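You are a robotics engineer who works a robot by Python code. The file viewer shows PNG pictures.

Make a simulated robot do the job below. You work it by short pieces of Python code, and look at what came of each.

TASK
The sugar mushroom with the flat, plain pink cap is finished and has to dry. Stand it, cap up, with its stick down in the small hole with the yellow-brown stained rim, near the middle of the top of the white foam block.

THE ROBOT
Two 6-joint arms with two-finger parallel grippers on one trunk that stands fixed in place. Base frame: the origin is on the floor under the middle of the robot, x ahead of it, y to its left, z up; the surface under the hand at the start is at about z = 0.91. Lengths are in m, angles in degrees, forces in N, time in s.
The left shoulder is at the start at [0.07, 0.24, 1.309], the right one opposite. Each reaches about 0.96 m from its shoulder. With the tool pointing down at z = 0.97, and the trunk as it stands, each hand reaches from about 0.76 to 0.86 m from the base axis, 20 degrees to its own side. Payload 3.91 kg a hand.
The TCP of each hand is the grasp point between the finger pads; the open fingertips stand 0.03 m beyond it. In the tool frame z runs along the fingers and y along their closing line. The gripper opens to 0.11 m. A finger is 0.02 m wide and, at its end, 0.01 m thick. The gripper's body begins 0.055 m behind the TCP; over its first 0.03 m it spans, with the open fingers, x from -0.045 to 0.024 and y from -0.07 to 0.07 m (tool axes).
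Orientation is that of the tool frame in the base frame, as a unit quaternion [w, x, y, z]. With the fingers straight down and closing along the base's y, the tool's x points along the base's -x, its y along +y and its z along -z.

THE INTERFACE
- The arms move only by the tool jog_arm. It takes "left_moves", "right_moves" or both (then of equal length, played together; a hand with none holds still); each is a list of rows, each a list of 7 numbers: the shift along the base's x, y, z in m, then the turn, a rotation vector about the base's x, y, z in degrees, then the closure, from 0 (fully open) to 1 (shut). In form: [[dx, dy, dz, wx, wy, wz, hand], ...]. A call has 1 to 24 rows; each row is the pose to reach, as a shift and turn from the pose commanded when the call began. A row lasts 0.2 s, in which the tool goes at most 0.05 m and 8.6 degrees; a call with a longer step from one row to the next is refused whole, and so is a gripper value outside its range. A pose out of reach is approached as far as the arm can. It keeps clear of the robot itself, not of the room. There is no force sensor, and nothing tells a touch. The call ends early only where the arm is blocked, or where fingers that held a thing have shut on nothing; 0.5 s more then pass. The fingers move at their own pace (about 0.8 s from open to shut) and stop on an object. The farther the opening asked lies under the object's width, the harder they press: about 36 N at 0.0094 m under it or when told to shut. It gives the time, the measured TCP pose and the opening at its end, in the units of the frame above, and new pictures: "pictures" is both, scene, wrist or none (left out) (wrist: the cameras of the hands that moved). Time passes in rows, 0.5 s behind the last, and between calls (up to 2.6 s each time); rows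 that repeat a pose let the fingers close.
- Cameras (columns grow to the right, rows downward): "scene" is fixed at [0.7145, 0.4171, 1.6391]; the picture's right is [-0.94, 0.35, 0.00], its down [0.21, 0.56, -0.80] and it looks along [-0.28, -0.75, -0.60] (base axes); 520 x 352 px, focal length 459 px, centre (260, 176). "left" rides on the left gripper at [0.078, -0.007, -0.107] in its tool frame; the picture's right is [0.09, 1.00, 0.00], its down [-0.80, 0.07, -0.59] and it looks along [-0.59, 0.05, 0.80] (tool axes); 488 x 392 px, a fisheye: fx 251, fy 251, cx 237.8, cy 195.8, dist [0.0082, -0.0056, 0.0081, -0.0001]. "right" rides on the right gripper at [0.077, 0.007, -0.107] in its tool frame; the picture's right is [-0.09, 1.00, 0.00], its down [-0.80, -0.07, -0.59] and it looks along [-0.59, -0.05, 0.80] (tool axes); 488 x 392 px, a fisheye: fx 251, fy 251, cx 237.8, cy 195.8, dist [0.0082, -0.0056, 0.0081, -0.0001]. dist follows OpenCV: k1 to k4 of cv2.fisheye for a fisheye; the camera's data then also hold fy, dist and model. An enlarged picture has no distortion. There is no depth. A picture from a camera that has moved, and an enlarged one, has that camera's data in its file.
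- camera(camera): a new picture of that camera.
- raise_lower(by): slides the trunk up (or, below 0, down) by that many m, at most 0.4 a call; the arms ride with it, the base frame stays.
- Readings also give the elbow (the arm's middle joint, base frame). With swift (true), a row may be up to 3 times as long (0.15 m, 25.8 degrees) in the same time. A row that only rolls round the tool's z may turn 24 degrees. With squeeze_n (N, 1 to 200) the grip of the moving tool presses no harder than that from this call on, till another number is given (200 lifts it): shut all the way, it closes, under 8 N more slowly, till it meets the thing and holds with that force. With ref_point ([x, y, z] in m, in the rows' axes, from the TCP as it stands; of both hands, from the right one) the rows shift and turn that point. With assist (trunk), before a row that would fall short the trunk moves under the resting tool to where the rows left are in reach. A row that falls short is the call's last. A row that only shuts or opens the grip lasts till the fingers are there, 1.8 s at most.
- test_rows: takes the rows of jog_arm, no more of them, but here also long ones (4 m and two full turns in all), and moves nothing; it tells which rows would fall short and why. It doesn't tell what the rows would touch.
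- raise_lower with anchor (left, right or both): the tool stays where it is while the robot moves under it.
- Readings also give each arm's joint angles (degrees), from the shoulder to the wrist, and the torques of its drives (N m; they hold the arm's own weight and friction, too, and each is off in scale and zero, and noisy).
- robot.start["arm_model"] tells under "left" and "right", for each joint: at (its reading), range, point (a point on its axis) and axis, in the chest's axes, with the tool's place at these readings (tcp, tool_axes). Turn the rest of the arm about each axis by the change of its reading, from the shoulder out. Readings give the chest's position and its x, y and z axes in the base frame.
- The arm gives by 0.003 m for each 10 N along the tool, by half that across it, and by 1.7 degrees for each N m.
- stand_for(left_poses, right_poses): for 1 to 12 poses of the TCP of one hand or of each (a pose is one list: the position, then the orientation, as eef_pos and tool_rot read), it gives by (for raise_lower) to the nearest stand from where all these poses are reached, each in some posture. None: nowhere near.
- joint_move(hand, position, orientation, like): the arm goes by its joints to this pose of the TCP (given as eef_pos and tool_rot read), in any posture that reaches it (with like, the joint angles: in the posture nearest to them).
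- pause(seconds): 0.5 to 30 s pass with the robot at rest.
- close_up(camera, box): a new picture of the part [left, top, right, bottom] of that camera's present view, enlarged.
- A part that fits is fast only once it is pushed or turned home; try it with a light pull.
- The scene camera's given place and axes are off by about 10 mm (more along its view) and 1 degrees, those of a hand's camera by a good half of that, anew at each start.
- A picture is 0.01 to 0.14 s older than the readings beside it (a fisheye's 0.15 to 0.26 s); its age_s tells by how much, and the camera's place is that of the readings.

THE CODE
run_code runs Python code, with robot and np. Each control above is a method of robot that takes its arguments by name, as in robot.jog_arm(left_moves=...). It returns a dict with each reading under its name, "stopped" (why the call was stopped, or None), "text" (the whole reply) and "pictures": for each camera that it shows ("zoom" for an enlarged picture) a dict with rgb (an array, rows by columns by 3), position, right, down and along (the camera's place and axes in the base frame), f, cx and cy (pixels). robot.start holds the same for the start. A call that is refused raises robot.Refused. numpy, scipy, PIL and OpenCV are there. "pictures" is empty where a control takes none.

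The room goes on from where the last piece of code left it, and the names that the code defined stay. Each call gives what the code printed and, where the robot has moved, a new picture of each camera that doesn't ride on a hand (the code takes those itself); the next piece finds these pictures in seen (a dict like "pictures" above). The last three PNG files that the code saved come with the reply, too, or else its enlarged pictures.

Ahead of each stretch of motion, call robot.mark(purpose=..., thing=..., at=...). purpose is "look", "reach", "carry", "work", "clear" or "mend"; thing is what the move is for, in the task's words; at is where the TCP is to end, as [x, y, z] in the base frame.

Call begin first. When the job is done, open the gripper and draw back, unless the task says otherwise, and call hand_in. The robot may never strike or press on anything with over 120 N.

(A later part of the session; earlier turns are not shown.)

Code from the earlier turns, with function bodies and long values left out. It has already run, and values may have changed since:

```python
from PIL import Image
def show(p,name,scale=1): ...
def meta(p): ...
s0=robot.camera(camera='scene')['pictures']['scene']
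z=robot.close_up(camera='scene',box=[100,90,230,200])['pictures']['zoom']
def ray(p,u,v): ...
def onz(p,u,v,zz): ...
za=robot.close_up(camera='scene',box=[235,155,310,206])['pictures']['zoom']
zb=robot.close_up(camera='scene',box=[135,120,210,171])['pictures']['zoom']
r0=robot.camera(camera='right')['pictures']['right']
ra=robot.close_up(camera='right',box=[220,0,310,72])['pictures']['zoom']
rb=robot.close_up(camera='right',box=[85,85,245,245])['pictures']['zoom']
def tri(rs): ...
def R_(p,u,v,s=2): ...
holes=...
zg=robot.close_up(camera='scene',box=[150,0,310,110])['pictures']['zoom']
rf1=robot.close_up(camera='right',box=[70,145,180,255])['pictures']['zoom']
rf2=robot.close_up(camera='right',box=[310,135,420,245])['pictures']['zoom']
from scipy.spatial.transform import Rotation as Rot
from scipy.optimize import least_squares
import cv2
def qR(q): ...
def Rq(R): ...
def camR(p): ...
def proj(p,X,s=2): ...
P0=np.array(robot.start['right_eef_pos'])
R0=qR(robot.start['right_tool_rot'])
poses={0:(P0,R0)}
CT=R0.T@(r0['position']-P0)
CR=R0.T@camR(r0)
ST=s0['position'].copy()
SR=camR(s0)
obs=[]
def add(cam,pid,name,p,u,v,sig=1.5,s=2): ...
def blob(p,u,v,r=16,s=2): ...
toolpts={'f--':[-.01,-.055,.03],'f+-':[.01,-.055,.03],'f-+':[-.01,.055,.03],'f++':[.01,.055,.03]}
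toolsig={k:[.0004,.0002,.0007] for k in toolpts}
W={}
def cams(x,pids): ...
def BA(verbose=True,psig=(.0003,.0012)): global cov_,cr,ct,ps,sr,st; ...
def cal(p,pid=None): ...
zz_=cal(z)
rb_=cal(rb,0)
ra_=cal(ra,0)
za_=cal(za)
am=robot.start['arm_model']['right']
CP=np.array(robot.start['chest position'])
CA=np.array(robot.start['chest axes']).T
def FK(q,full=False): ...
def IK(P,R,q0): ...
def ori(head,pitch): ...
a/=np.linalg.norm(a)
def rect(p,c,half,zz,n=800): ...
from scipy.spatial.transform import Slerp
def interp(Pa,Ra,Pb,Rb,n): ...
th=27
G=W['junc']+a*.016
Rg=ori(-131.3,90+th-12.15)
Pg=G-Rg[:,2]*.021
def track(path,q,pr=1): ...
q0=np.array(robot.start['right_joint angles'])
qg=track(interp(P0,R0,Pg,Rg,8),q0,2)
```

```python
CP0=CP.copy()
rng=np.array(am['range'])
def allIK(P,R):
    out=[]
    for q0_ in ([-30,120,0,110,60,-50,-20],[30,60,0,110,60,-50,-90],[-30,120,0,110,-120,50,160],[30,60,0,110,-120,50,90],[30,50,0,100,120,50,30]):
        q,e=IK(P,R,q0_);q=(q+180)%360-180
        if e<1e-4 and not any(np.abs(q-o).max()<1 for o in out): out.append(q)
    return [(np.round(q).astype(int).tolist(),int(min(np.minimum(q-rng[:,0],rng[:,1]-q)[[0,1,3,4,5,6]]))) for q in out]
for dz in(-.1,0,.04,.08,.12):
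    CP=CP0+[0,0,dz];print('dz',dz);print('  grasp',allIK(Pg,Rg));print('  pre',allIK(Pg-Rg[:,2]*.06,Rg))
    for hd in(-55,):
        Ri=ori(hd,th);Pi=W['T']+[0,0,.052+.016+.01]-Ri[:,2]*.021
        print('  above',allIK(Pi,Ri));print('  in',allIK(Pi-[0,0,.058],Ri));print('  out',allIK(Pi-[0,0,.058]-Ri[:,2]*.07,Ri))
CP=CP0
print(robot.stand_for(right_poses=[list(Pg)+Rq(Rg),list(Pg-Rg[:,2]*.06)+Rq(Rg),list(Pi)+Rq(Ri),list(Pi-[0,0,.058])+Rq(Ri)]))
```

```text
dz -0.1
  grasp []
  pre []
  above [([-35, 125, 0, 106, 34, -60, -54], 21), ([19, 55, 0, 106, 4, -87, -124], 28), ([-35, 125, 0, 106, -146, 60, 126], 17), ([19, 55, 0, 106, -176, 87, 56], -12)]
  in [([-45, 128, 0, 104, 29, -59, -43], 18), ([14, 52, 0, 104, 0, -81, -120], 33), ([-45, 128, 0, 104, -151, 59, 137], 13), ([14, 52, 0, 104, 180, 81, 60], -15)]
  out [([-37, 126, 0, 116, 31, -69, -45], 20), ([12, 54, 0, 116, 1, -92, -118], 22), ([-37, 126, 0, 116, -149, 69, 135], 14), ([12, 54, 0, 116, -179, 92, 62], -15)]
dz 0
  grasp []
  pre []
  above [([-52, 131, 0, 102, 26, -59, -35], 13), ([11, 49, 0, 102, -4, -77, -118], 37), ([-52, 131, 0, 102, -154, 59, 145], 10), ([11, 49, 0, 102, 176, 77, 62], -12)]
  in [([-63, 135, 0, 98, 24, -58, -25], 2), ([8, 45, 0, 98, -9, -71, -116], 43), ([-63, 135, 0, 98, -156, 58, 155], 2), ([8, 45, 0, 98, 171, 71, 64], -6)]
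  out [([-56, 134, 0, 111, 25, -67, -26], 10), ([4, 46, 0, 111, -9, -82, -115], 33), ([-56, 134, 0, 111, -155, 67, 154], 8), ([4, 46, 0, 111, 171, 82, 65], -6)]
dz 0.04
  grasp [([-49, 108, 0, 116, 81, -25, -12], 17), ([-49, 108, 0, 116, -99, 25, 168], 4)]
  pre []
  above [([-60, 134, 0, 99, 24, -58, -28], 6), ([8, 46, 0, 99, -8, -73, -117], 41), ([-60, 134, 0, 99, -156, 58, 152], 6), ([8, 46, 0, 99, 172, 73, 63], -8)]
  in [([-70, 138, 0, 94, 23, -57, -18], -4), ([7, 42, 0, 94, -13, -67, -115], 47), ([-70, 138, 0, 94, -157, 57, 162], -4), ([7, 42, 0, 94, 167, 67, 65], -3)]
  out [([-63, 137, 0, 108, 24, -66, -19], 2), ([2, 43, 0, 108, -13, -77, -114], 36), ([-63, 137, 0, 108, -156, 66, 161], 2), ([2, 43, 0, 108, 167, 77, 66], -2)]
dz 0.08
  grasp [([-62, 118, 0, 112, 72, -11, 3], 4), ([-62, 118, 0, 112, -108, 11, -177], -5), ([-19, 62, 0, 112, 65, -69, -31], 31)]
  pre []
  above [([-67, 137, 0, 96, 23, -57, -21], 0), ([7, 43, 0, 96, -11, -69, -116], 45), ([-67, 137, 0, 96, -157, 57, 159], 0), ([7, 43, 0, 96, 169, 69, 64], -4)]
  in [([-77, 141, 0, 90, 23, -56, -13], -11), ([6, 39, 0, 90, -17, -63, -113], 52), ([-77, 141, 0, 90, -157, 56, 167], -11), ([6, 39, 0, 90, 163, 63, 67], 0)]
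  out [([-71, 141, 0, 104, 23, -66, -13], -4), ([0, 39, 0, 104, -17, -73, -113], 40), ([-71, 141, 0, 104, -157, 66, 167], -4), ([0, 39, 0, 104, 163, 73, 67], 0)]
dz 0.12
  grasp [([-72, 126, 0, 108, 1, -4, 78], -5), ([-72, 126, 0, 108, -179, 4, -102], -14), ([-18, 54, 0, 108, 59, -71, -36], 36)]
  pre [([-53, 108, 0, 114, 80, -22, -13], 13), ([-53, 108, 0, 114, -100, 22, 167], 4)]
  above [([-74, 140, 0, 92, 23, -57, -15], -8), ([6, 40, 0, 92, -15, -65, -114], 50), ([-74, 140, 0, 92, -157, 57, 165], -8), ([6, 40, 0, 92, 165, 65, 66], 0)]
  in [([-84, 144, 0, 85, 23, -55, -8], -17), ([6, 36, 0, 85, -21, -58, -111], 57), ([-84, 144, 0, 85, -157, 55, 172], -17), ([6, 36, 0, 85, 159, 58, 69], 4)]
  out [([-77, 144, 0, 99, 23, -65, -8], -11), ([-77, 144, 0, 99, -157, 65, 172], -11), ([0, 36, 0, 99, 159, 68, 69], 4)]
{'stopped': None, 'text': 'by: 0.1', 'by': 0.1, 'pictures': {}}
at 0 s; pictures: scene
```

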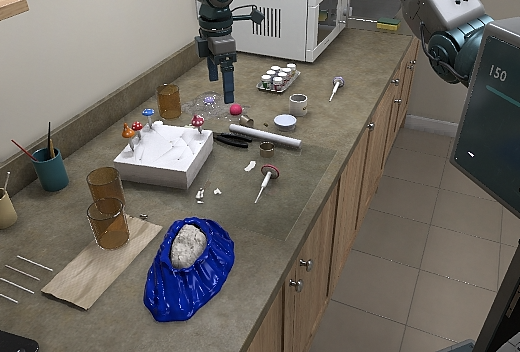

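```python
th=29
Rg=ori(-131.3,90+th-12.15);Pg=G-Rg[:,2]*.021
Ppre=Pg-Rg[:,2]*.055
CP=CP0+[0,0,.12]
qs,e=IK(P0,R0,q0);print(qs,e)
qp,e=IK(Ppre,Rg,[-18,60,0,110,60,-70,-35]);print(qp,e,Ppre)
for t in np.linspace(0,1,9):
    p,r,pts=FK(qs+(qp-qs)*t,True);print(p,r[:,2],pts[3])
q=track(interp(Ppre,Rg,Pg,Rg,2),qp)
Ri=ori(-55,th);Pi=W['T']+[0,0,.052+.016+.02]-Ri[:,2]*.021
q=track(interp(Pg,Rg,Pg+[0.01,0,.06],Rg,2),q)
q=track(interp(Pg+[0.01,0,.06],Rg,Pi,Ri,12),q,2)
```

```text
[-30.9674 126.3394   0.     107.7575 115.1872 -49.8647  18.8415] 9.910277360439999e-16
[-27.734   73.1781   0.     113.2431  72.2336 -55.9013 -29.0107] 8.405973493626613e-16 [ 0.3844 -0.4729  1.0067]
[ 0.4829 -0.4978  1.2112] [-0.    -0.002 -1.   ] [ 0.2114 -0.5705  1.6269]
[ 0.4676 -0.5082  1.1863] [ 0.0124  0.0301 -0.9995] [ 0.1897 -0.5964  1.5935]
[ 0.4528 -0.5147  1.1603] [ 0.0284  0.0615 -0.9977] [ 0.1672 -0.6175  1.5576]
[ 0.4386 -0.5171  1.1337] [ 0.0479  0.0919 -0.9946] [ 0.1441 -0.6336  1.5194]
[ 0.4252 -0.5155  1.1069] [ 0.0708  0.121  -0.9901] [ 0.1207 -0.6443  1.4796]
[ 0.413  -0.5101  1.0804] [ 0.0969  0.1485 -0.9842] [ 0.0975 -0.6496  1.4386]
[ 0.402  -0.501   1.0545] [ 0.1259  0.1741 -0.9767] [ 0.0747 -0.6494  1.3971]
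[ 0.3925 -0.4885  1.0299] [ 0.1575  0.1973 -0.9676] [ 0.0527 -0.6438  1.3555]
[ 0.3844 -0.4729  1.0067] [ 0.1913  0.2178 -0.9571] [ 0.0317 -0.6327  1.3145]
[-22.  63.   0. 111.  66. -64. -33.] 0.0 elbow [ 0.016 -0.604  1.247] wrist [ 0.353 -0.508  1.162]
[-19.  55.   0. 108.  62. -68. -37.] 0.0 elbow [ 0.012 -0.577  1.201] wrist [ 0.359 -0.502  1.136]
[-19.  60.   0. 110.  65. -68. -33.] 0.0 elbow [ 0.021 -0.595  1.228] wrist [ 0.364 -0.502  1.166]
[-19.  65.   0. 113.  69. -67. -30.] 0.0 elbow [ 0.031 -0.612  1.26 ] wrist [ 0.369 -0.502  1.196]
[ -9.  57.   0. 111.  54. -84. -43.] 0.0 elbow [ 0.055 -0.585  1.207] wrist [ 0.404 -0.494  1.212]
[ -1.  51.   0. 108.  39. -93. -60.] 0.0 elbow [ 0.083 -0.558  1.169] wrist [ 0.432 -0.486  1.218]
[  3.  46.   0. 105.  23. -95. -77.] 0.0 elbow [ 0.104 -0.535  1.145] wrist [ 0.453 -0.48   1.216]
[  5.  43.   0. 102.   9. -90. -93.] 0.0 elbow [ 0.117 -0.519  1.131] wrist [ 0.468 -0.481  1.205]
[   6.   41.    0.   98.   -3.  -80. -106.] 0.0 elbow [ 0.123 -0.511  1.125] wrist [ 0.477 -0.49   1.188]
[   7.   41.    0.   93.  -11.  -67. -116.] 0.0 elbow [ 0.125 -0.511  1.125] wrist [ 0.483 -0.511  1.168]
at 0 s; pictures: none, as the robot has not moved
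```

```python
robot.mark(purpose='reach',thing='sugar mushroom with the flat, plain pink cap',at=[float(v) for v in Pg])
r=robot.raise_lower(by=.12,anchor='right');print(r['text'])
if r['stopped'] is None:
    r=robot.joint_move(hand='right',position=[float(v) for v in Ppre],orientation=Rq(Rg),like=[float(v) for v in qp]);print(r['text'])
    r1=robot.camera(camera='right')['pictures']['right'];show(r1,'a.png',2);print(meta(r1))
```

```text
time_s: 2.4
left_eef_pos: [0.725, 0.2382, 1.1137]
left_tool_rot: [-0.001, 0.0, 1.0, 0.001]
left_finger_gap: 0.1098
left_joint angles: [48.0, 0.0, 0.0, 67.7, 0.0, -115.6, 0.0]
left_joint torques: [24.12, -2.56, -1.44, 8.3, -0.16, 0.4, -0.43]
left_elbow: [0.3886, 0.2417, 1.1687]
right_eef_pos: [0.4821, -0.4981, 1.2107]
right_tool_rot: [-0.001, 0.0, 1.0, 0.0]
right_finger_gap: 0.1103
right_joint angles: [-29.6, 125.0, 0.0, 108.7, 113.8, -51.1, 19.7]
right_joint torques: [16.19, 15.89, -0.89, -1.73, 0.0, -0.13, -0.07]
right_elbow: [0.201, -0.5779, 1.62]
trunk travel left (down, up): [-0.924, 0.016]
chest position: [0.005, -0.0009, 1.4276]
chest axes: [[1.0, 0.0, -0.0033], [0.0, 1.0, 0.0012], [0.0033, -0.0012, 1.0]]
time_s: 5.1
left_eef_pos: [0.7251, 0.2393, 1.1155]
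left_tool_rot: [-0.001, 0.0, 1.0, 0.001]
left_finger_gap: 0.1098
left_joint angles: [48.1, 0.0, 0.0, 67.6, 0.0, -115.6, 0.0]
left_joint torques: [24.39, -2.44, -1.18, 8.56, -0.06, 0.53, -0.41]
left_elbow: [0.3877, 0.2417, 1.1686]
right_eef_pos: [0.3864, -0.4735, 1.0045]
right_tool_rot: [0.134, -0.409, 0.901, 0.06]
right_finger_gap: 0.1103
right_joint angles: [-28.6, 74.1, 0.0, 113.6, 72.3, -54.7, -28.6]
right_joint torques: [7.02, 17.9, -0.85, 3.94, 0.19, 0.13, -0.09]
right_elbow: [0.0339, -0.6332, 1.3213]
trunk travel left (down, up): [-0.924, 0.016]
chest position: [0.0038, -0.0014, 1.4285]
chest axes: [[1.0, 0.0, -0.0028], [0.0, 1.0, 0.0014], [0.0028, -0.0014, 1.0]]
{'position': array([ 0.3122, -0.5484,  1.0832]), 'right': array([-0.695 ,  0.7186,  0.0242]), 'down': array([0.4428, 0.4013, 0.8018]), 'along': array([ 0.5666,  0.5679, -0.597 ]), 'f': 251.0, 'cx': 237.8, 'cy': 195.8, 'fy': 251.0, 'dist': array([ 0.0082, -0.0056,  0.0081, -0.0001]), 'model': 'fisheye', 'age_s': 0.18}
at 5 s; pictures: scene, a.png
```

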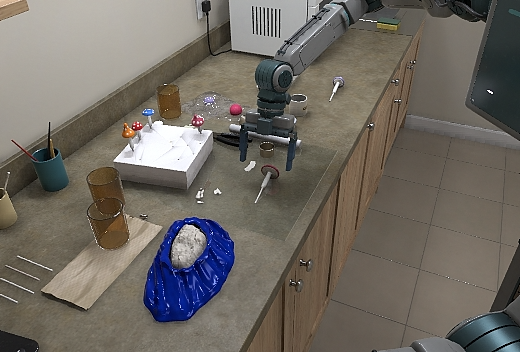

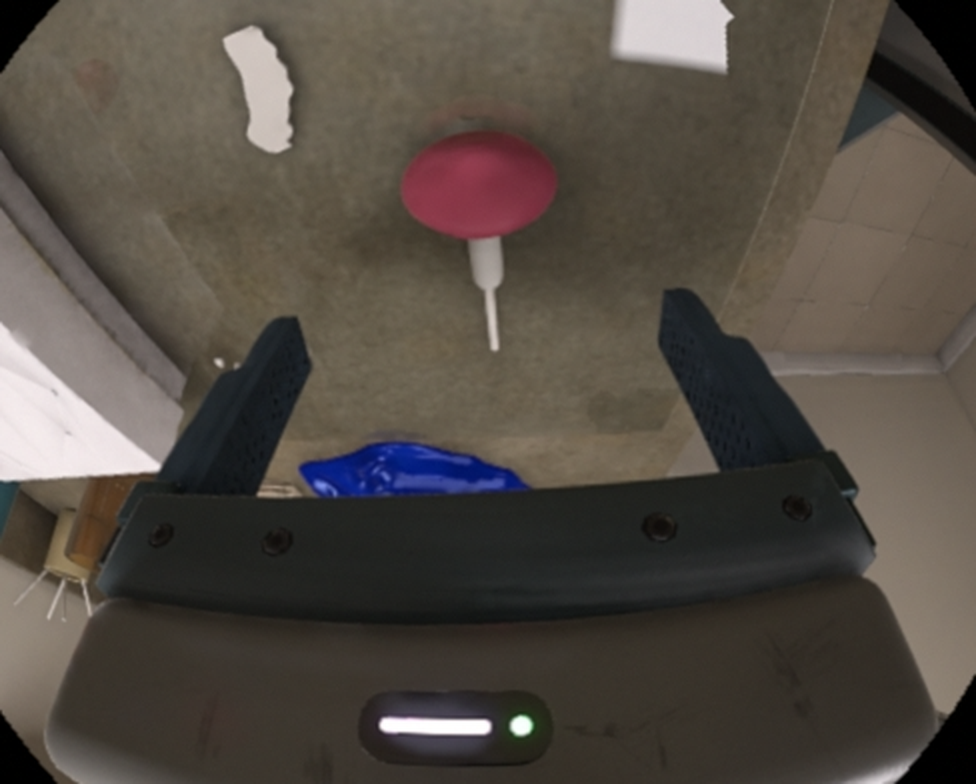

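```python
def pose_from(p):
    R=camR(p)@CR.T; return p['position']-R@CT,R
h1=robot.close_up(camera='right',box=[180,60,305,185])['pictures']['zoom'];show(h1,'a.png',2)
print(pose_from(r1),pose_from(h1),Rg,sep='\n')
s1=robot.close_up(camera='scene',box=[220,125,320,193])['pictures']['zoom'];show(s1,'b.png',2)
poses[1]=pose_from(h1);BA(False)
for n in('tip','junc'): print(n,proj(cal(h1,1),W[n]))
for n in toolpts: print(n,proj(cal(s1),poses[1][0]+poses[1][1]@W[n]))
h1b=robot.close_up(camera='right',box=[0,150,100,250])['pictures']['zoom'];show(h1b,'c.png',2)
for n in 'ABCDEFGT': print(n,proj(cal(h1b,1),W[n]))
```

```text
(array([ 0.3846, -0.474 ,  1.0039]), array([[-0.6284, -0.753 ,  0.1953],
       [-0.7215,  0.658 ,  0.2157],
       [-0.291 , -0.0054, -0.9567]]))
(array([ 0.3846, -0.474 ,  1.0039]), array([[-0.6284, -0.753 ,  0.1953],
       [-0.7215,  0.658 ,  0.2157],
       [-0.291 , -0.0054, -0.9567]]))
[[-0.6317 -0.7513  0.1913]
 [-0.719   0.66    0.2178]
 [-0.2899  0.     -0.9571]]
tip [505.4179 935.5498]
junc [484.9455 727.4186]
f-- [253.8053 391.5458]
f+- [284.152  368.0799]
f-+ [691.0786 483.7631]
f++ [715.1289 458.1261]
A [-158.7627  220.5109]
B [351.1383 485.8527]
C [-173.5788  348.6664]
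D [-902.6863  180.4531]
E [-199.2108  461.4188]
F [420.9558 614.0513]
G [137.9894 727.3115]
T [-536.799  379.145]
at 5 s; pictures: a.png, b.png, c.png
```

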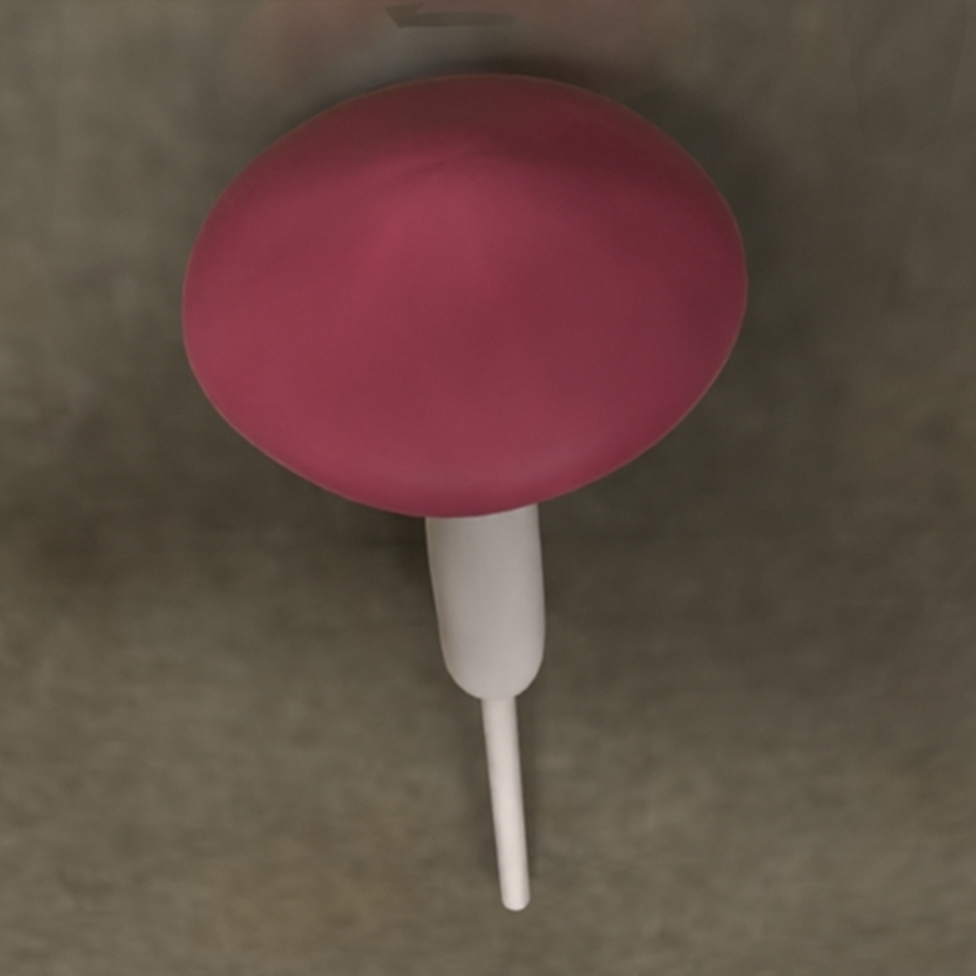

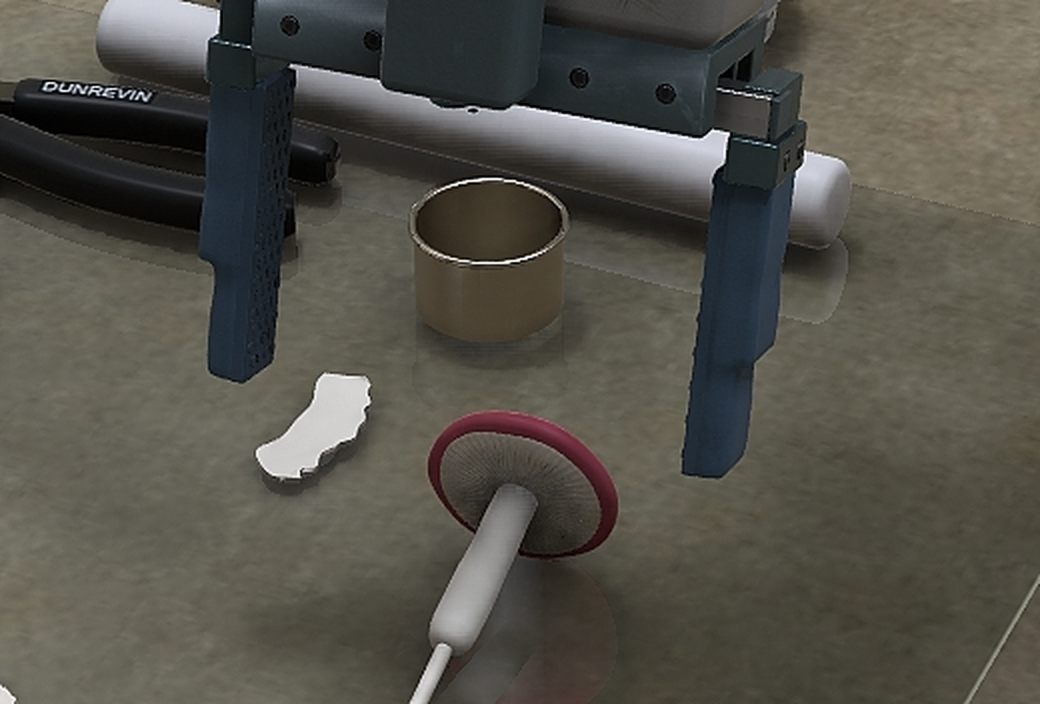

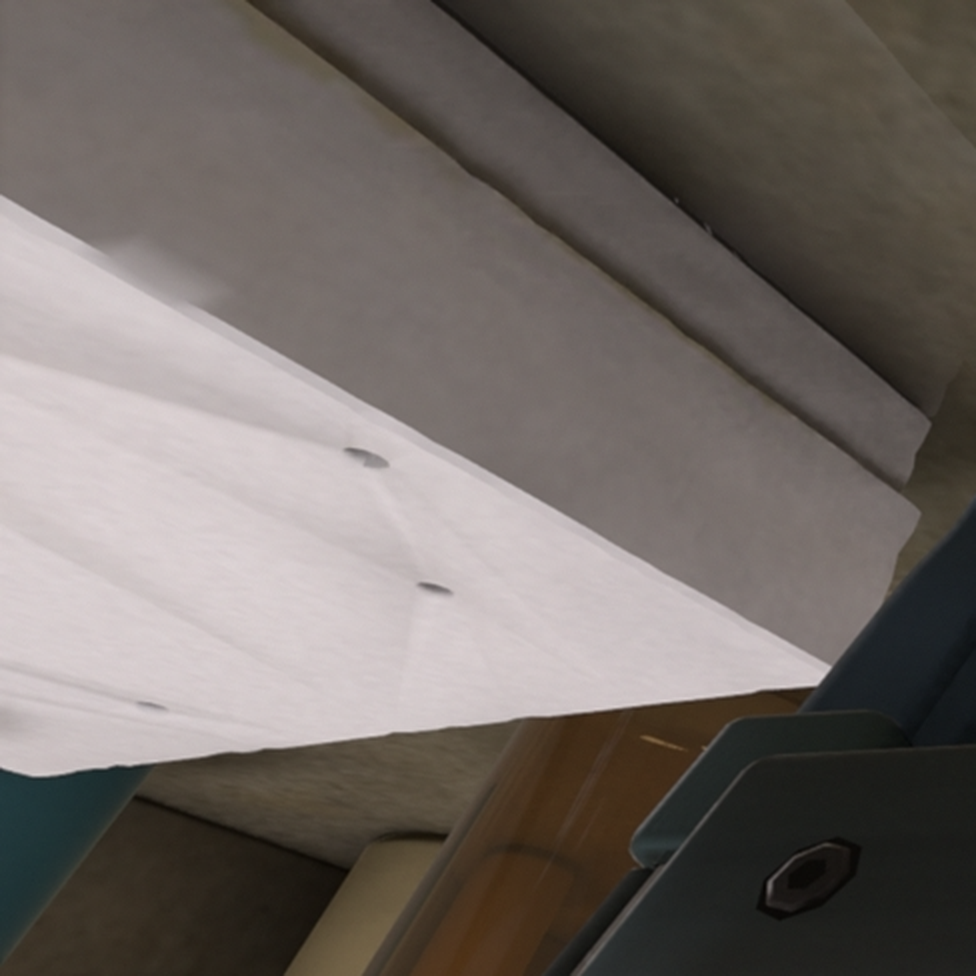

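```python
CT=np.array([.077,.007,-.107])
poses[0]=((pose_from(r0)[0]+P0)/2,R0)
P1=np.array(r['right_eef_pos']);R1=qR(r['right_tool_rot'])
print(np.degrees(Rot.from_matrix(R1@pose_from(h1)[1].T).as_rotvec()))
poses[1]=((pose_from(h1)[0]+P1)/2,pose_from(h1)[1])
add('h',1,'tip',h1,515.5,901,2)
add('h',1,'B',h1b,366.5,458,1.5);add('h',1,'F',h1b,435,589,1.5);add('h',1,'G',h1b,151,706,1.5)
add('s',1,'f--',s1,243,382,2);add('s',1,'f+-',s1,273,360,2);add('s',1,'f-+',s1,681,473,2)
BA(psig=(.0008,.0015))
print(poses[1][0],ps[1][0],Ppre)
a=W['junc']-W['tip'];a/=np.linalg.norm(a);print(a)
print('junc',proj(cal(h1,1),W['junc']))
```

```text
[ 0.1178  0.1911 -0.0343]
cost 21.123056957227156 dof 42
hand [-0.3978 -1.3465  7.949 ] [-0.4043 -0.5387 -0.4264] sd [0.6273 0.4909 0.4611] [0.1542 0.2189 0.1513]
scene [-4.6258 -2.3099 17.4845] [ 0.046  -0.8577  0.734 ]
 pose 0 [-0.4897  0.5114 -0.825 ] [-0.006   0.013   0.0364]
 pose 1 [ 0.4634 -0.4494  0.8325] [ 0.0214 -0.0107 -0.038 ]
A [ 0.5185 -0.6261  0.9748] [0.9 1.  1. ]
B [ 0.5476 -0.5847  0.9748] [0.8 0.9 0.9]
C [ 0.5517 -0.6312  0.9747] [0.9 1.1 1. ]
D [ 0.5609 -0.6792  0.9747] [1.  1.2 1. ]
E [ 0.5893 -0.6379  0.9747] [1.  1.2 1. ]
F [ 0.5881 -0.5748  0.9747] [0.9 1.  0.9]
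G [ 0.6795 -0.6096  0.9747] [1.1 1.3 1. ]
T [ 0.5897 -0.6639  0.9747] [1.  1.4 1. ]
f++ [0.0098 0.055  0.0295] [0.3 0.2 0.6]
f+- [ 0.0097 -0.0551  0.0301] [0.3 0.2 0.5]
f-+ [-0.0098  0.0552  0.0299] [0.3 0.2 0.5]
f-- [-0.0096 -0.0551  0.0303] [0.3 0.2 0.5]
junc [ 0.4093 -0.4452  0.9272] [0.8 0.9 1.3]
tip [ 0.4429 -0.4073  0.9159] [0.8 0.8 1. ]
[ 0.3866 -0.4739  1.0039] [ 0.387  -0.4744  1.0047] [ 0.3844 -0.4729  1.0067]
[-0.6475 -0.73    0.2187]
junc [498.5189 690.1074]
at 5 s; pictures: none, as the robot has not moved
```

```python
G=W['junc']+a*.016;Pg=G-Rg[:,2]*.020
d=Pg-ps[1][0];print(Pg,d)
robot.mark(purpose='reach',thing='sugar mushroom with the flat, plain pink cap',at=[float(v) for v in Pg])
rows=[[*map(float,d*t),0,0,0,c] for t,c in zip((.2,.5,.75,.92,1),(.3,.55,.7,.7,.7))]
r=robot.jog_arm(right_moves=rows);print(r['stopped'],r['right_eef_pos'],r['right_tool_rot'],r['right_finger_gap'],r['right_joint angles'],r['chest position'])
h2=robot.close_up(camera='right',box=[170,100,320,250])['pictures']['zoom'];show(h2,'a.png',2)
s2=robot.close_up(camera='scene',box=[220,140,320,208])['pictures']['zoom'];show(s2,'b.png',2)
def newpose(i,r,h):
    Pa,Ra=pose_from(h);Rb=qR(r['right_tool_rot'])
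    print('pose diff',(Pa-r['right_eef_pos'])*1e3,np.degrees(Rot.from_matrix(Rb@Ra.T).as_rotvec()))
    poses[i]=((Pa+r['right_eef_pos'])/2,Rot.from_matrix([Ra,Rb]).mean().as_matrix())
newpose(2,r,h2);PS=(.0008,.002);BA(False,PS)
print(proj(cal(h2,2),W['tip']),proj(cal(h2,2),G),ps[2][1].T@(G-ps[2][0]))
for k in toolpts:
    v=np.array(W[k]);v[1]=np.sign(v[1])*r['right_finger_gap']/2;X=ps[2][0]+ps[2][1]@v;print(k,proj(cal(h2,2),X),proj(cal(s2),X))
```

```text
[ 0.3951 -0.4612  0.9499] [ 0.0081  0.0132 -0.0548]
None [0.3914, -0.4596, 0.9509] [0.133, -0.409, 0.901, 0.062] 0.033 [-20.4, 56.0, 0.0, 108.6, 62.0, -66.6, -36.2] [0.0037, -0.0012, 1.4285]
pose diff [ 1.4511 -1.1003  0.2489] [0.1398 0.1544 0.0206]
[462.5917 734.8898] [419.8852 492.7081] [-0.0008 -0.003   0.0214]
f-- [299.0755 529.5672] [399.4956 476.4122]
f+- [269.8392 360.9184] [427.1942 450.1803]
f-+ [620.8715 510.6817] [527.7496 503.1737]
f++ [617.9225 336.4285] [554.1999 475.2429]
at 8 s; pictures: scene, a.png, b.png
```

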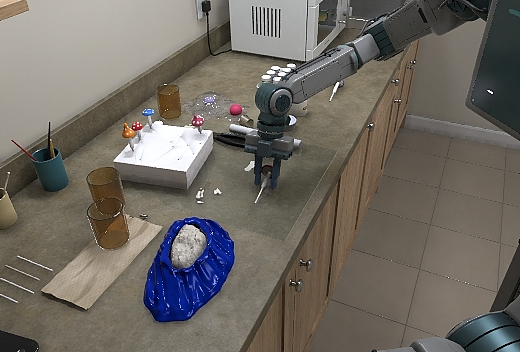

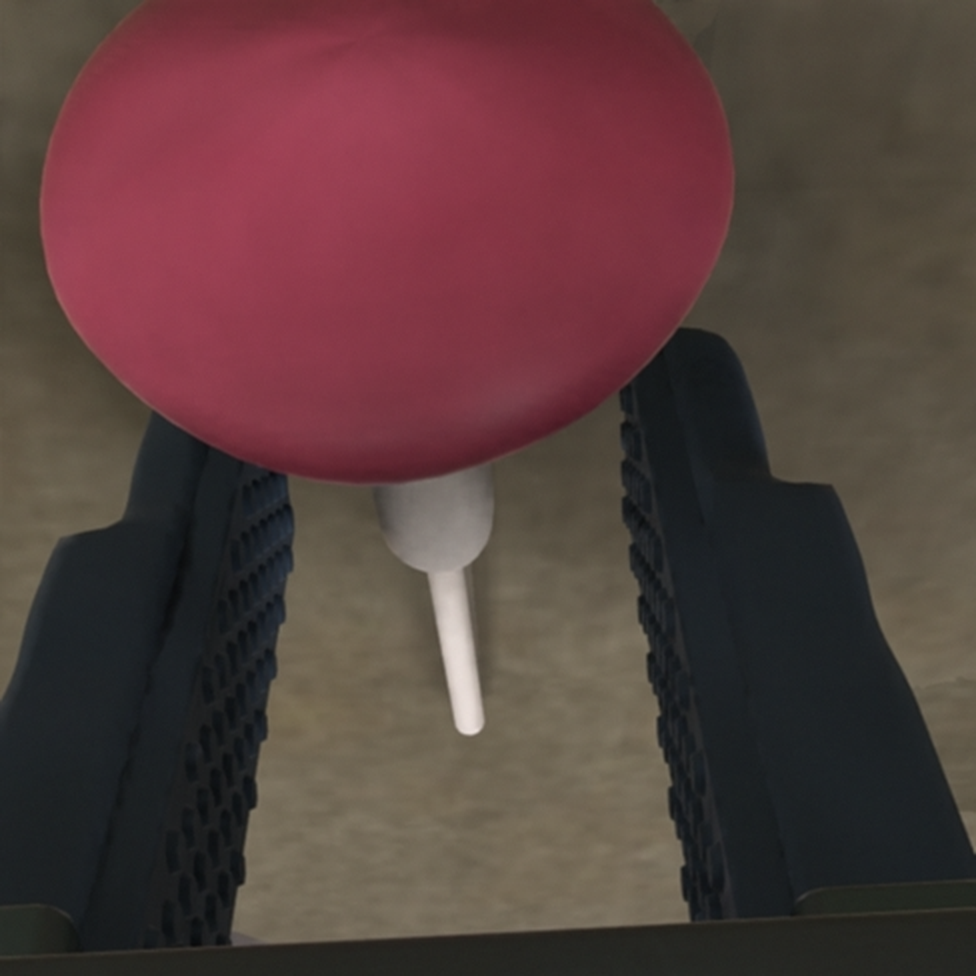

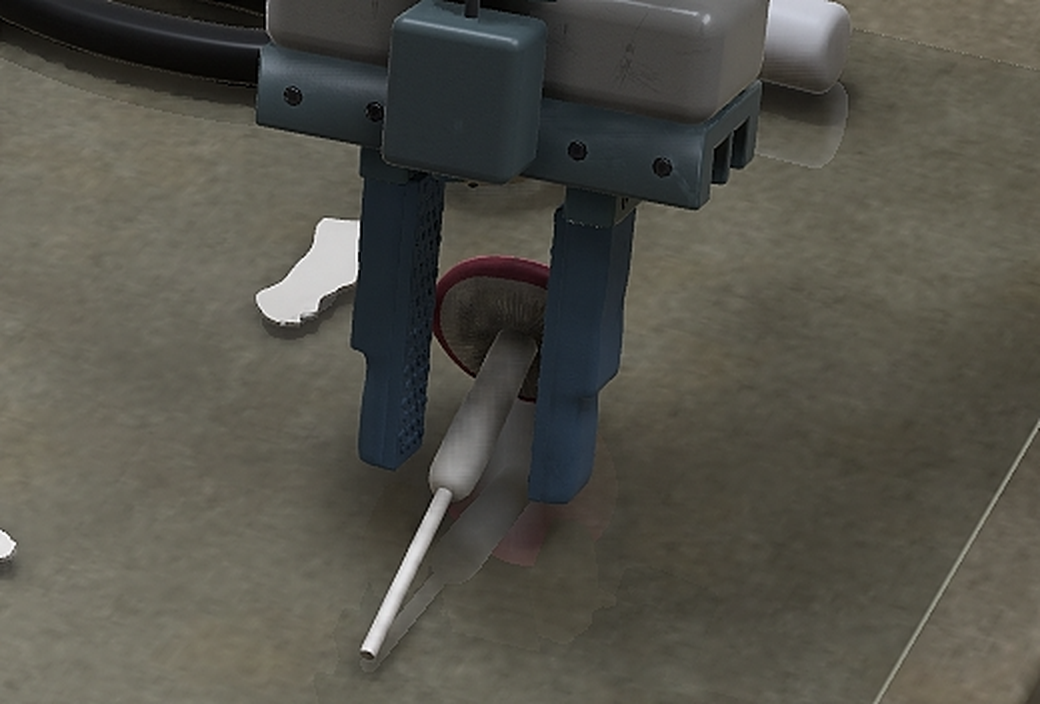

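```python
add('h',2,'tip',h2,469.5,725,2)
g=r['right_finger_gap']/2
for k,v in {'g--':[-.0097,-g,.0301],'g-+':[-.0097,g,.0301]}.items(): toolpts[k]=v;toolsig[k]=[.0003,.0002,.0005]
add('s',2,'g--',s2,396,470,2);add('s',2,'g-+',s2,528,499,2)
BA(False,PS);e=ps[2][1].T@(W['junc']+a*.016-ps[2][0]);print(e,ps[2][0],W['tip'])
d=ps[2][1]@(e-[0,0,.020]);print(d)
assert np.linalg.norm(d)<.005
rows=[[*map(float,d),0,0,0,.8],[*map(float,d),0,0,0,1]]
r=robot.jog_arm(right_moves=rows,squeeze_n=7);print(r['stopped'],r['time_s'],r['right_eef_pos'],r['right_tool_rot'],r['right_finger_gap'])
h3=robot.close_up(camera='right',box=[170,100,320,250])['pictures']['zoom'];show(h3,'a.png',2)
s3=robot.close_up(camera='scene',box=[220,140,320,208])['pictures']['zoom'];show(s3,'b.png',2)
newpose(3,r,h3)
```

```text
[-0.0004 -0.0023  0.0227] [ 0.3924 -0.4604  0.9517] [ 0.4427 -0.407   0.9152]
[ 0.0025 -0.0006 -0.0025]
None 10.3 [0.394, -0.4603, 0.9506] [0.134, -0.405, 0.902, 0.062] 0.0112
pose diff [ 0.8209 -0.5346 -2.1218] [0.1233 0.0759 0.0145]
at 10 s; pictures: scene, a.png, b.png
```

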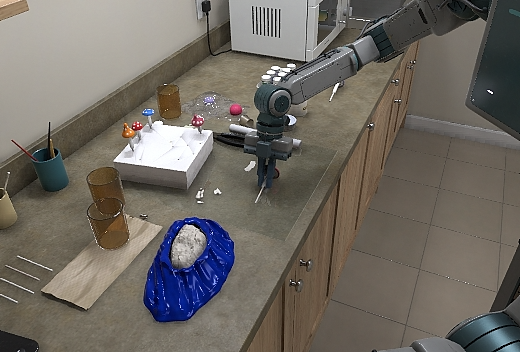

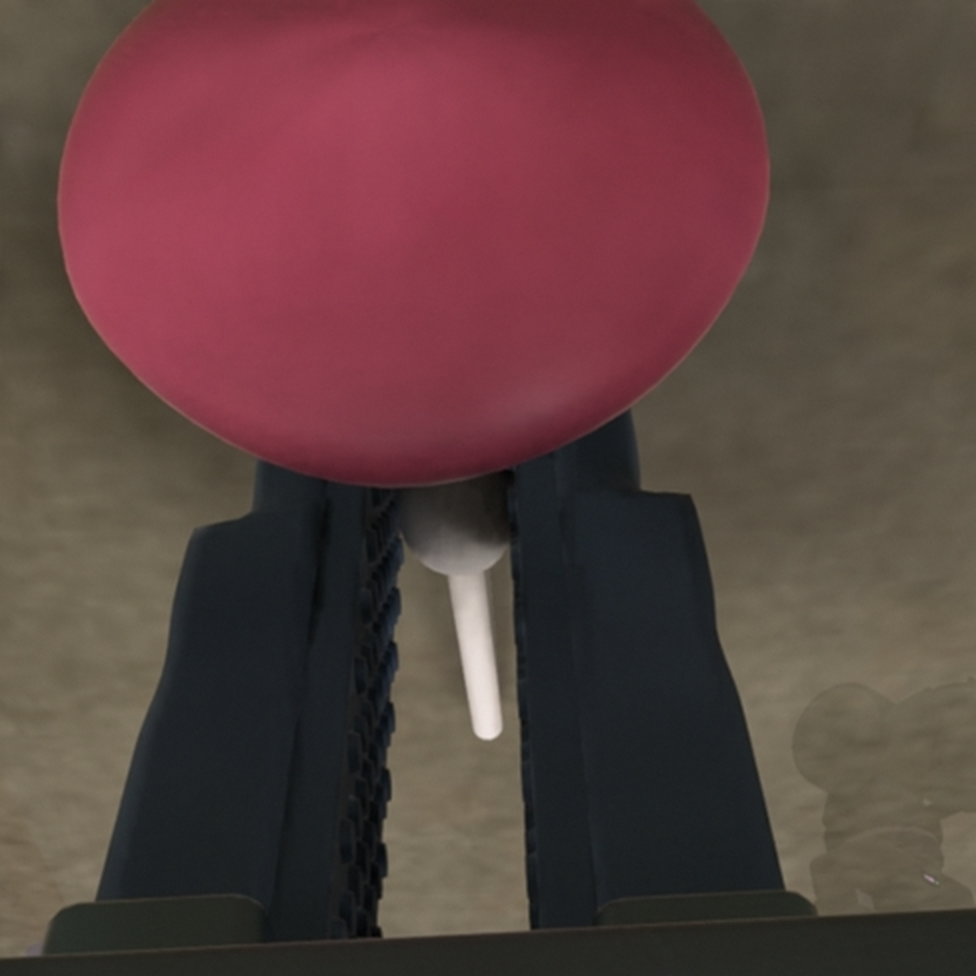

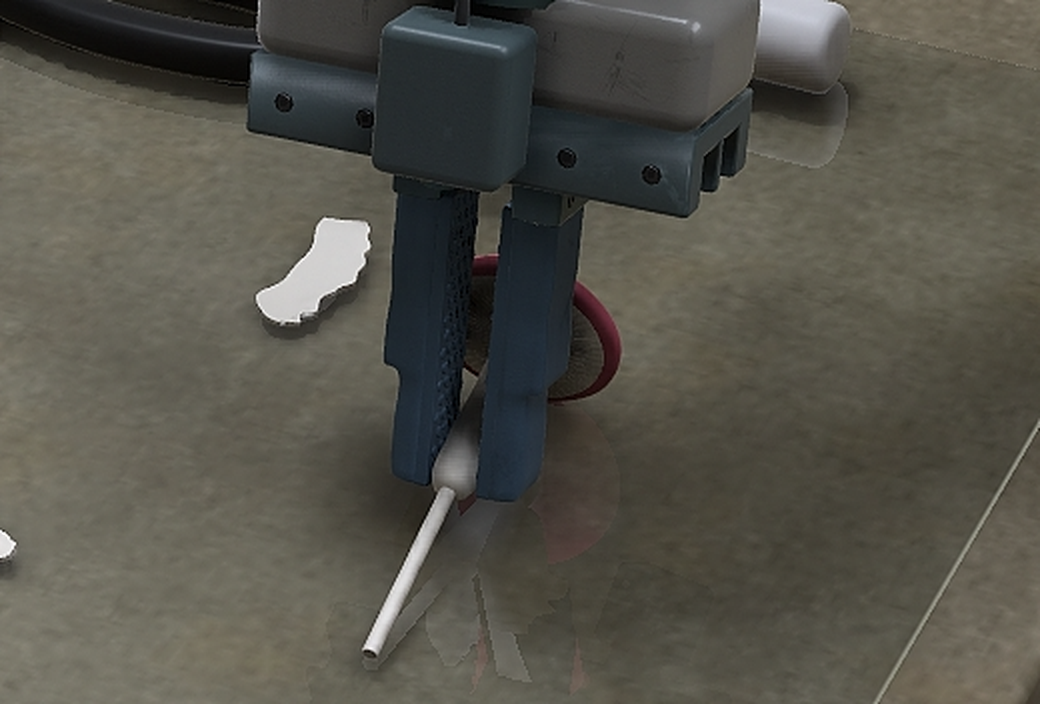

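```python
from PIL import ImageDraw
Pc=np.array([0.3950,-0.4603,0.9494]);Rc=Rg.copy()
def overlay(p,name,lines=(),pts=(),s=2):
    im=Image.fromarray(p['rgb'].astype('uint8'));im=im.resize((im.width*s,im.height*s),Image.LANCZOS);dr=ImageDraw.Draw(im)
    for A,B in lines: dr.line([tuple(proj(p,A,s)),tuple(proj(p,B,s))],fill=(0,200,0),width=1)
    for X in pts:
        u,v=proj(p,X,s);dr.ellipse([u-2,v-2,u+2,v+2],outline=(255,0,0))
    im.save(name)
sm=cal(robot.close_up(camera='scene',box=[112,100,212,168])['pictures']['zoom'])
zz_=cal(z);bases=[onz(zz_,u,v,W['T'][2]) for u,v in((375,139),(158,195),(182,158),(215,123))];print(bases)
overlay(sm,'a.png',[(b,b+[0,0,.07]) for b in bases])
overlay(cal(rb,0),'b.png',[(b,b+[0,0,.07]) for b in bases])
tipT=Rc.T@(W['tip']-Pc);aT=Rc.T@a;print(tipT,aT)
```

```text
[array([ 0.5035, -0.6761,  0.9741]), array([ 0.6904, -0.6572,  0.9741]), array([ 0.6636, -0.7075,  0.9741]), array([ 0.6278, -0.7553,  0.9741])]
[-0.0585 -0.0007  0.0535] [ 0.8705  0.0046 -0.4922]
at 10 s; pictures: a.png, b.png
```

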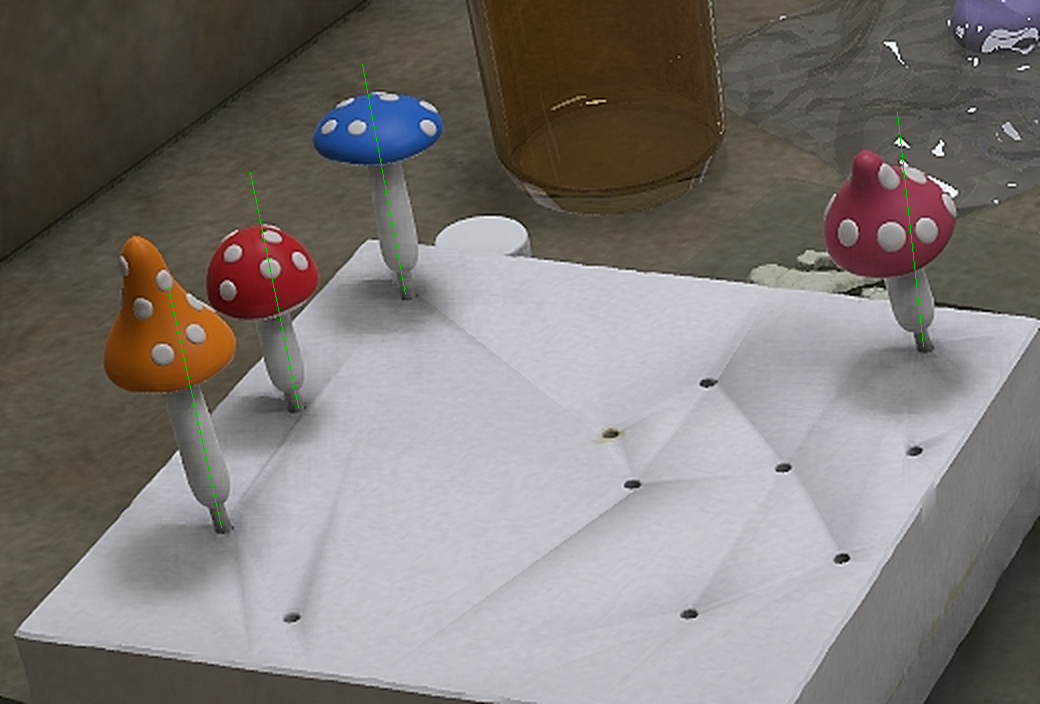

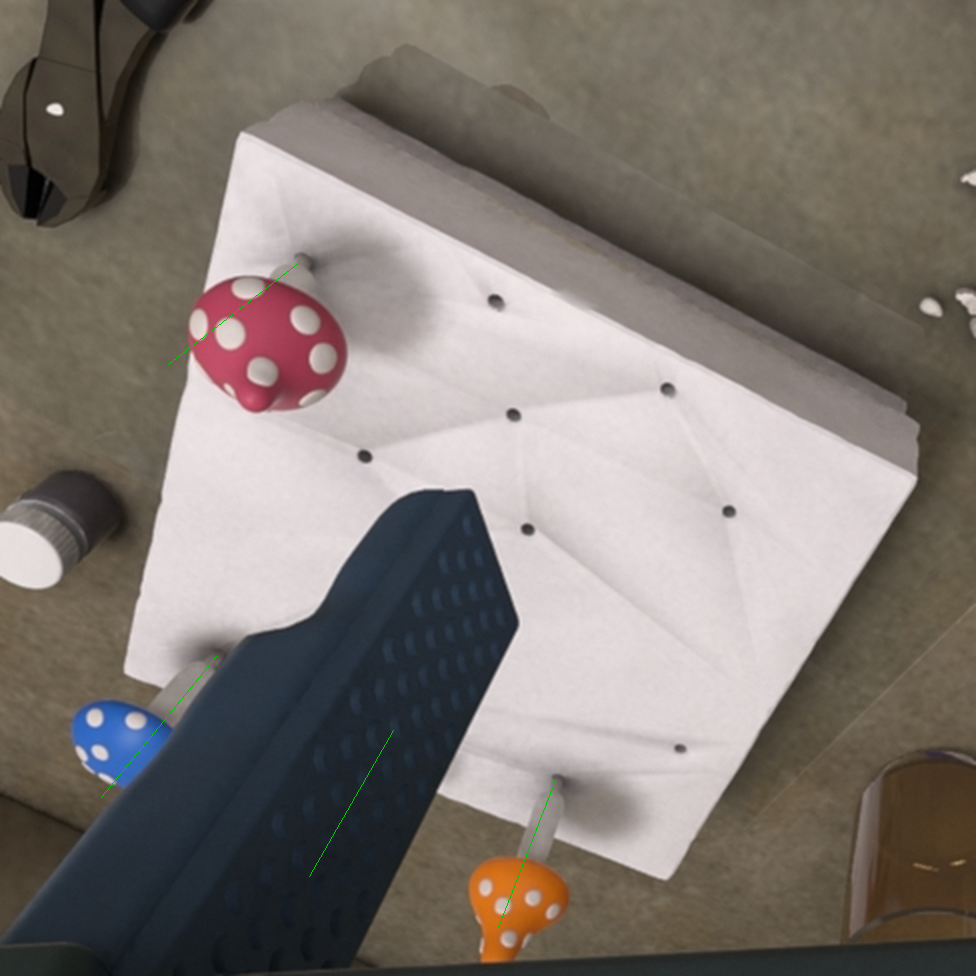

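```python
boxes=[([-.012,-.035,-.055],[.012,.035,.03]),([-.024,-.072,-.125],[.026,.072,-.053]),([-.046,-.022,-.125],[-.02,.022,-.066]),([-.045,-.045,-.26],[.045,.045,-.125])]
sph=[((.510,-.669,1.014),.021),((.515,-.665,1.034),.006),((.692,-.657,1.03),.022),((.664,-.707,1.02),.018),((.628,-.755,1.03),.021)]
def clear(P,R):
    m=9
    for lo,hi in boxes:
        for c,rad in sph:
            x=R.T@(np.array(c)-P);m=min(m,np.linalg.norm(x-np.clip(x,lo,hi))-rad)
    zmin=min((P+R@[x,y,z_])[2] for lo,hi in boxes for x in(lo[0],hi[0]) for y in(lo[1],hi[1]) for z_ in(lo[2],hi[2]))
    return round(m,4),round(zmin,4)
for hd in(-45,-50,-55,-60,-65):
    Ri=ori(hd,29.5);print(hd,clear(W['T']-[0,0,.048]-Ri@tipT,Ri))
Ri=ori(-57,29.5);Pi=W['T']+[0,0,.022]-Ri@tipT
def rows_to(path,c=1):
    return [[*map(float,P-Pc),*map(float,np.degrees(Rot.from_matrix(R@Rc.T).as_rotvec())),c] for P,R in path]
n=21;sl=Slerp([0,1],Rot.from_matrix([Rc,Ri]))
v=np.minimum(1,np.minimum((np.arange(n)+.7)/4,(n-np.arange(n)-.3)/4));S=np.cumsum(v)/v.sum()
B=[Pc,Pc+[.005,0,.13],Pi+[-.06,.06,.04],Pi];path=[]
for s in S:
    s=min(s,1);P=(1-s)**3*B[0]+3*(1-s)**2*s*B[1]+3*(1-s)*s*s*B[2]+s**3*B[3]
    u=np.clip((s-.06)/.94,0,1);u=.7*u+.3*(3*u*u-2*u**3);path.append((P,sl(u).as_matrix()))
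Pp,Rp=Pc,Rc
for P,R in path:
    print(P,'tip',P+R@tipT,clear(P,R),round(np.linalg.norm(P-Pp),3),round(np.degrees(Rot.from_matrix(R@Rp.T).magnitude()),1));Pp,Rp=P,R
rows=rows_to(path);print(robot.test_rows(right_moves=rows)['text'])
q=track(path,np.array(r['right_joint angles']),3)
```

```text
-45 (np.float64(-0.0038), np.float64(0.9781))
-50 (np.float64(0.001), np.float64(0.9781))
-55 (np.float64(0.006), np.float64(0.9781))
-60 (np.float64(0.0113), np.float64(0.9781))
-65 (np.float64(0.0169), np.float64(0.9781))
[ 0.3952 -0.4603  0.9533] tip [ 0.4429 -0.407   0.9191] (np.float64(0.1347), np.float64(0.9211)) 0.004 0.0
[ 0.3959 -0.4608  0.9625] tip [ 0.4436 -0.4075  0.9283] (np.float64(0.1346), np.float64(0.9303)) 0.009 0.0
[ 0.3979 -0.4623  0.9764] tip [ 0.445  -0.409   0.9414] (np.float64(0.1336), np.float64(0.944)) 0.014 1.0
[ 0.402  -0.4661  0.9941] tip [ 0.4464 -0.4129  0.9556] (np.float64(0.1326), np.float64(0.9607)) 0.019 4.5
[ 0.4083 -0.4722  1.0115] tip [ 0.4494 -0.4196  0.9687] (np.float64(0.1335), np.float64(0.9771)) 0.019 5.4
[ 0.4162 -0.4801  1.0271] tip [ 0.4538 -0.4288  0.9797] (np.float64(0.1363), np.float64(0.992)) 0.019 5.9
[ 0.4255 -0.4896  1.0408] tip [ 0.4594 -0.4403  0.9888] (np.float64(0.1401), np.float64(1.0055)) 0.019 6.4
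[ 0.4361 -0.5005  1.0528] tip [ 0.4663 -0.4541  0.9961] (np.float64(0.1269), np.float64(1.0158)) 0.019 6.7
[ 0.4477 -0.5126  1.063 ] tip [ 0.4742 -0.4698  1.0017] (np.float64(0.1146), np.float64(1.0246)) 0.02 7.0
[ 0.4601 -0.5256  1.0715] tip [ 0.4831 -0.4872  1.006 ] (np.float64(0.1037), np.float64(1.0323)) 0.02 7.1
[ 0.4732 -0.5393  1.0783] tip [ 0.493  -0.5061  1.0091] (np.float64(0.0947), np.float64(1.0387)) 0.02 7.2
[ 0.4868 -0.5535  1.0834] tip [ 0.5037 -0.526   1.011 ] (np.float64(0.0839), np.float64(1.0442)) 0.02 7.2
[ 0.5006 -0.5679  1.0869] tip [ 0.5151 -0.5466  1.012 ] (np.float64(0.0703), np.float64(1.0485)) 0.02 7.1
[ 0.5144 -0.5824  1.0888] tip [ 0.5271 -0.5674  1.012 ] (np.float64(0.0559), np.float64(1.0518)) 0.02 7.0
[ 0.5281 -0.5967  1.0891] tip [ 0.5394 -0.5881  1.0111] (np.float64(0.0423), np.float64(1.0539)) 0.02 6.7
[ 0.5414 -0.6105  1.0878] tip [ 0.5519 -0.6082  1.0092] (np.float64(0.0299), np.float64(1.0548)) 0.019 6.4
[ 0.5542 -0.6238  1.0849] tip [ 0.5642 -0.6273  1.0063] (np.float64(0.0233), np.float64(1.0544)) 0.019 6.0
[ 0.5654 -0.6352  1.0809] tip [ 0.5753 -0.6437  1.0027] (np.float64(0.0291), np.float64(1.0527)) 0.016 5.1
[ 0.5731 -0.643   1.0772] tip [ 0.5831 -0.6548  0.9994] (np.float64(0.0341), np.float64(1.0506)) 0.012 3.4
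[ 0.5777 -0.6476  1.0745] tip [ 0.5878 -0.6614  0.9971] (np.float64(0.0363), np.float64(1.0489)) 0.007 2.0
[ 0.5795 -0.6494  1.0733] tip [ 0.5897 -0.6639  0.9961] (np.float64(0.0371), np.float64(1.0481)) 0.003 0.8
every row is in reach
[-19.  59.   0. 110.  63. -68. -35.] 0.0 elbow [ 0.018 -0.59   1.221] wrist [ 0.362 -0.501  1.159]
[-13.  60.   0. 114.  56. -81. -39.] 0.0 elbow [ 0.044 -0.596  1.225] wrist [ 0.387 -0.484  1.215]
[ -3.  54.   0. 114.  40. -96. -56.] 0.0 elbow [ 0.077 -0.573  1.189] wrist [ 0.418 -0.47   1.246]
[   4.   48.    0.  110.   20. -100.  -80.] 0.0 elbow [ 0.106 -0.544  1.156] wrist [ 0.446 -0.466  1.247]
[   6.   44.    0.  104.    3.  -90. -100.] 0.0 elbow [ 0.121 -0.524  1.137] wrist [ 0.468 -0.477  1.224]
[   7.   41.    0.   96.   -8.  -75. -112.] 0.0 elbow [ 0.128 -0.512  1.127] wrist [ 0.484 -0.499  1.186]
[   8.   41.    0.   92.  -12.  -68. -115.] 0.0 elbow [ 0.132 -0.507  1.123] wrist [ 0.489 -0.511  1.167]
at 10 s; pictures: scene
```

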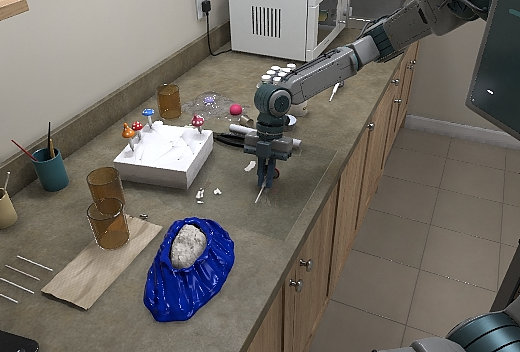

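```python
h3z=robot.close_up(camera='right',box=[205,160,285,240])['pictures']['zoom']
s3z=robot.close_up(camera='scene',box=[225,155,310,213])['pictures']['zoom']
Ri=ori(-62,29.5);Pi=W['T']+[0,0,.022]-Ri@tipT
sl=Slerp([0,1],Rot.from_matrix([Rc,Ri]))
B=[Pc,Pc+[.005,0,.13],Pi+[-.055,.065,.04],Pi];path=[]
for s in S:
    s=min(s,1);P=(1-s)**3*B[0]+3*(1-s)**2*s*B[1]+3*(1-s)*s*s*B[2]+s**3*B[3]
    u=np.clip((s-.06)/.94,0,1);u=.7*u+.3*(3*u*u-2*u**3);path.append((P,sl(u).as_matrix()))
robot.mark(purpose='carry',thing='sugar mushroom with the flat, plain pink cap',at=[float(v) for v in Pi-[0,0,.067]])
r=robot.jog_arm(right_moves=rows_to(path));Pc,Rc=path[-1]
print(r['stopped'],r['time_s'],r['right_eef_pos'],r['right_tool_rot'],r['right_finger_gap'],r['right_joint angles'],Pc,Rq(Rc))
h4=robot.close_up(camera='right',box=[170,100,320,250])['pictures']['zoom'];show(h4,'a.png',2)
s4=robot.close_up(camera='scene',box=[130,105,215,163])['pictures']['zoom'];show(s4,'b.png',2)
f4=robot.camera(camera='right')['pictures']['right'];show(f4,'c.png',2)
newpose(4,r,h4)
```

```text
None 15.1 [0.5805, -0.6493, 1.0741] [0.26, 0.742, -0.445, 0.429] 0.0113 [9.7, 38.6, 0.0, 91.9, -15.4, -73.3, -113.9] [ 0.5808 -0.6486  1.0733] [0.25946277932730966, 0.7404515482466973, -0.4449081756394258, 0.43181858006808166]
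pose diff [ 1.5454  0.3698 -1.0158] [ 0.0847  0.055  -0.2188]
at 15 s; pictures: scene, a.png, b.png, c.png
```

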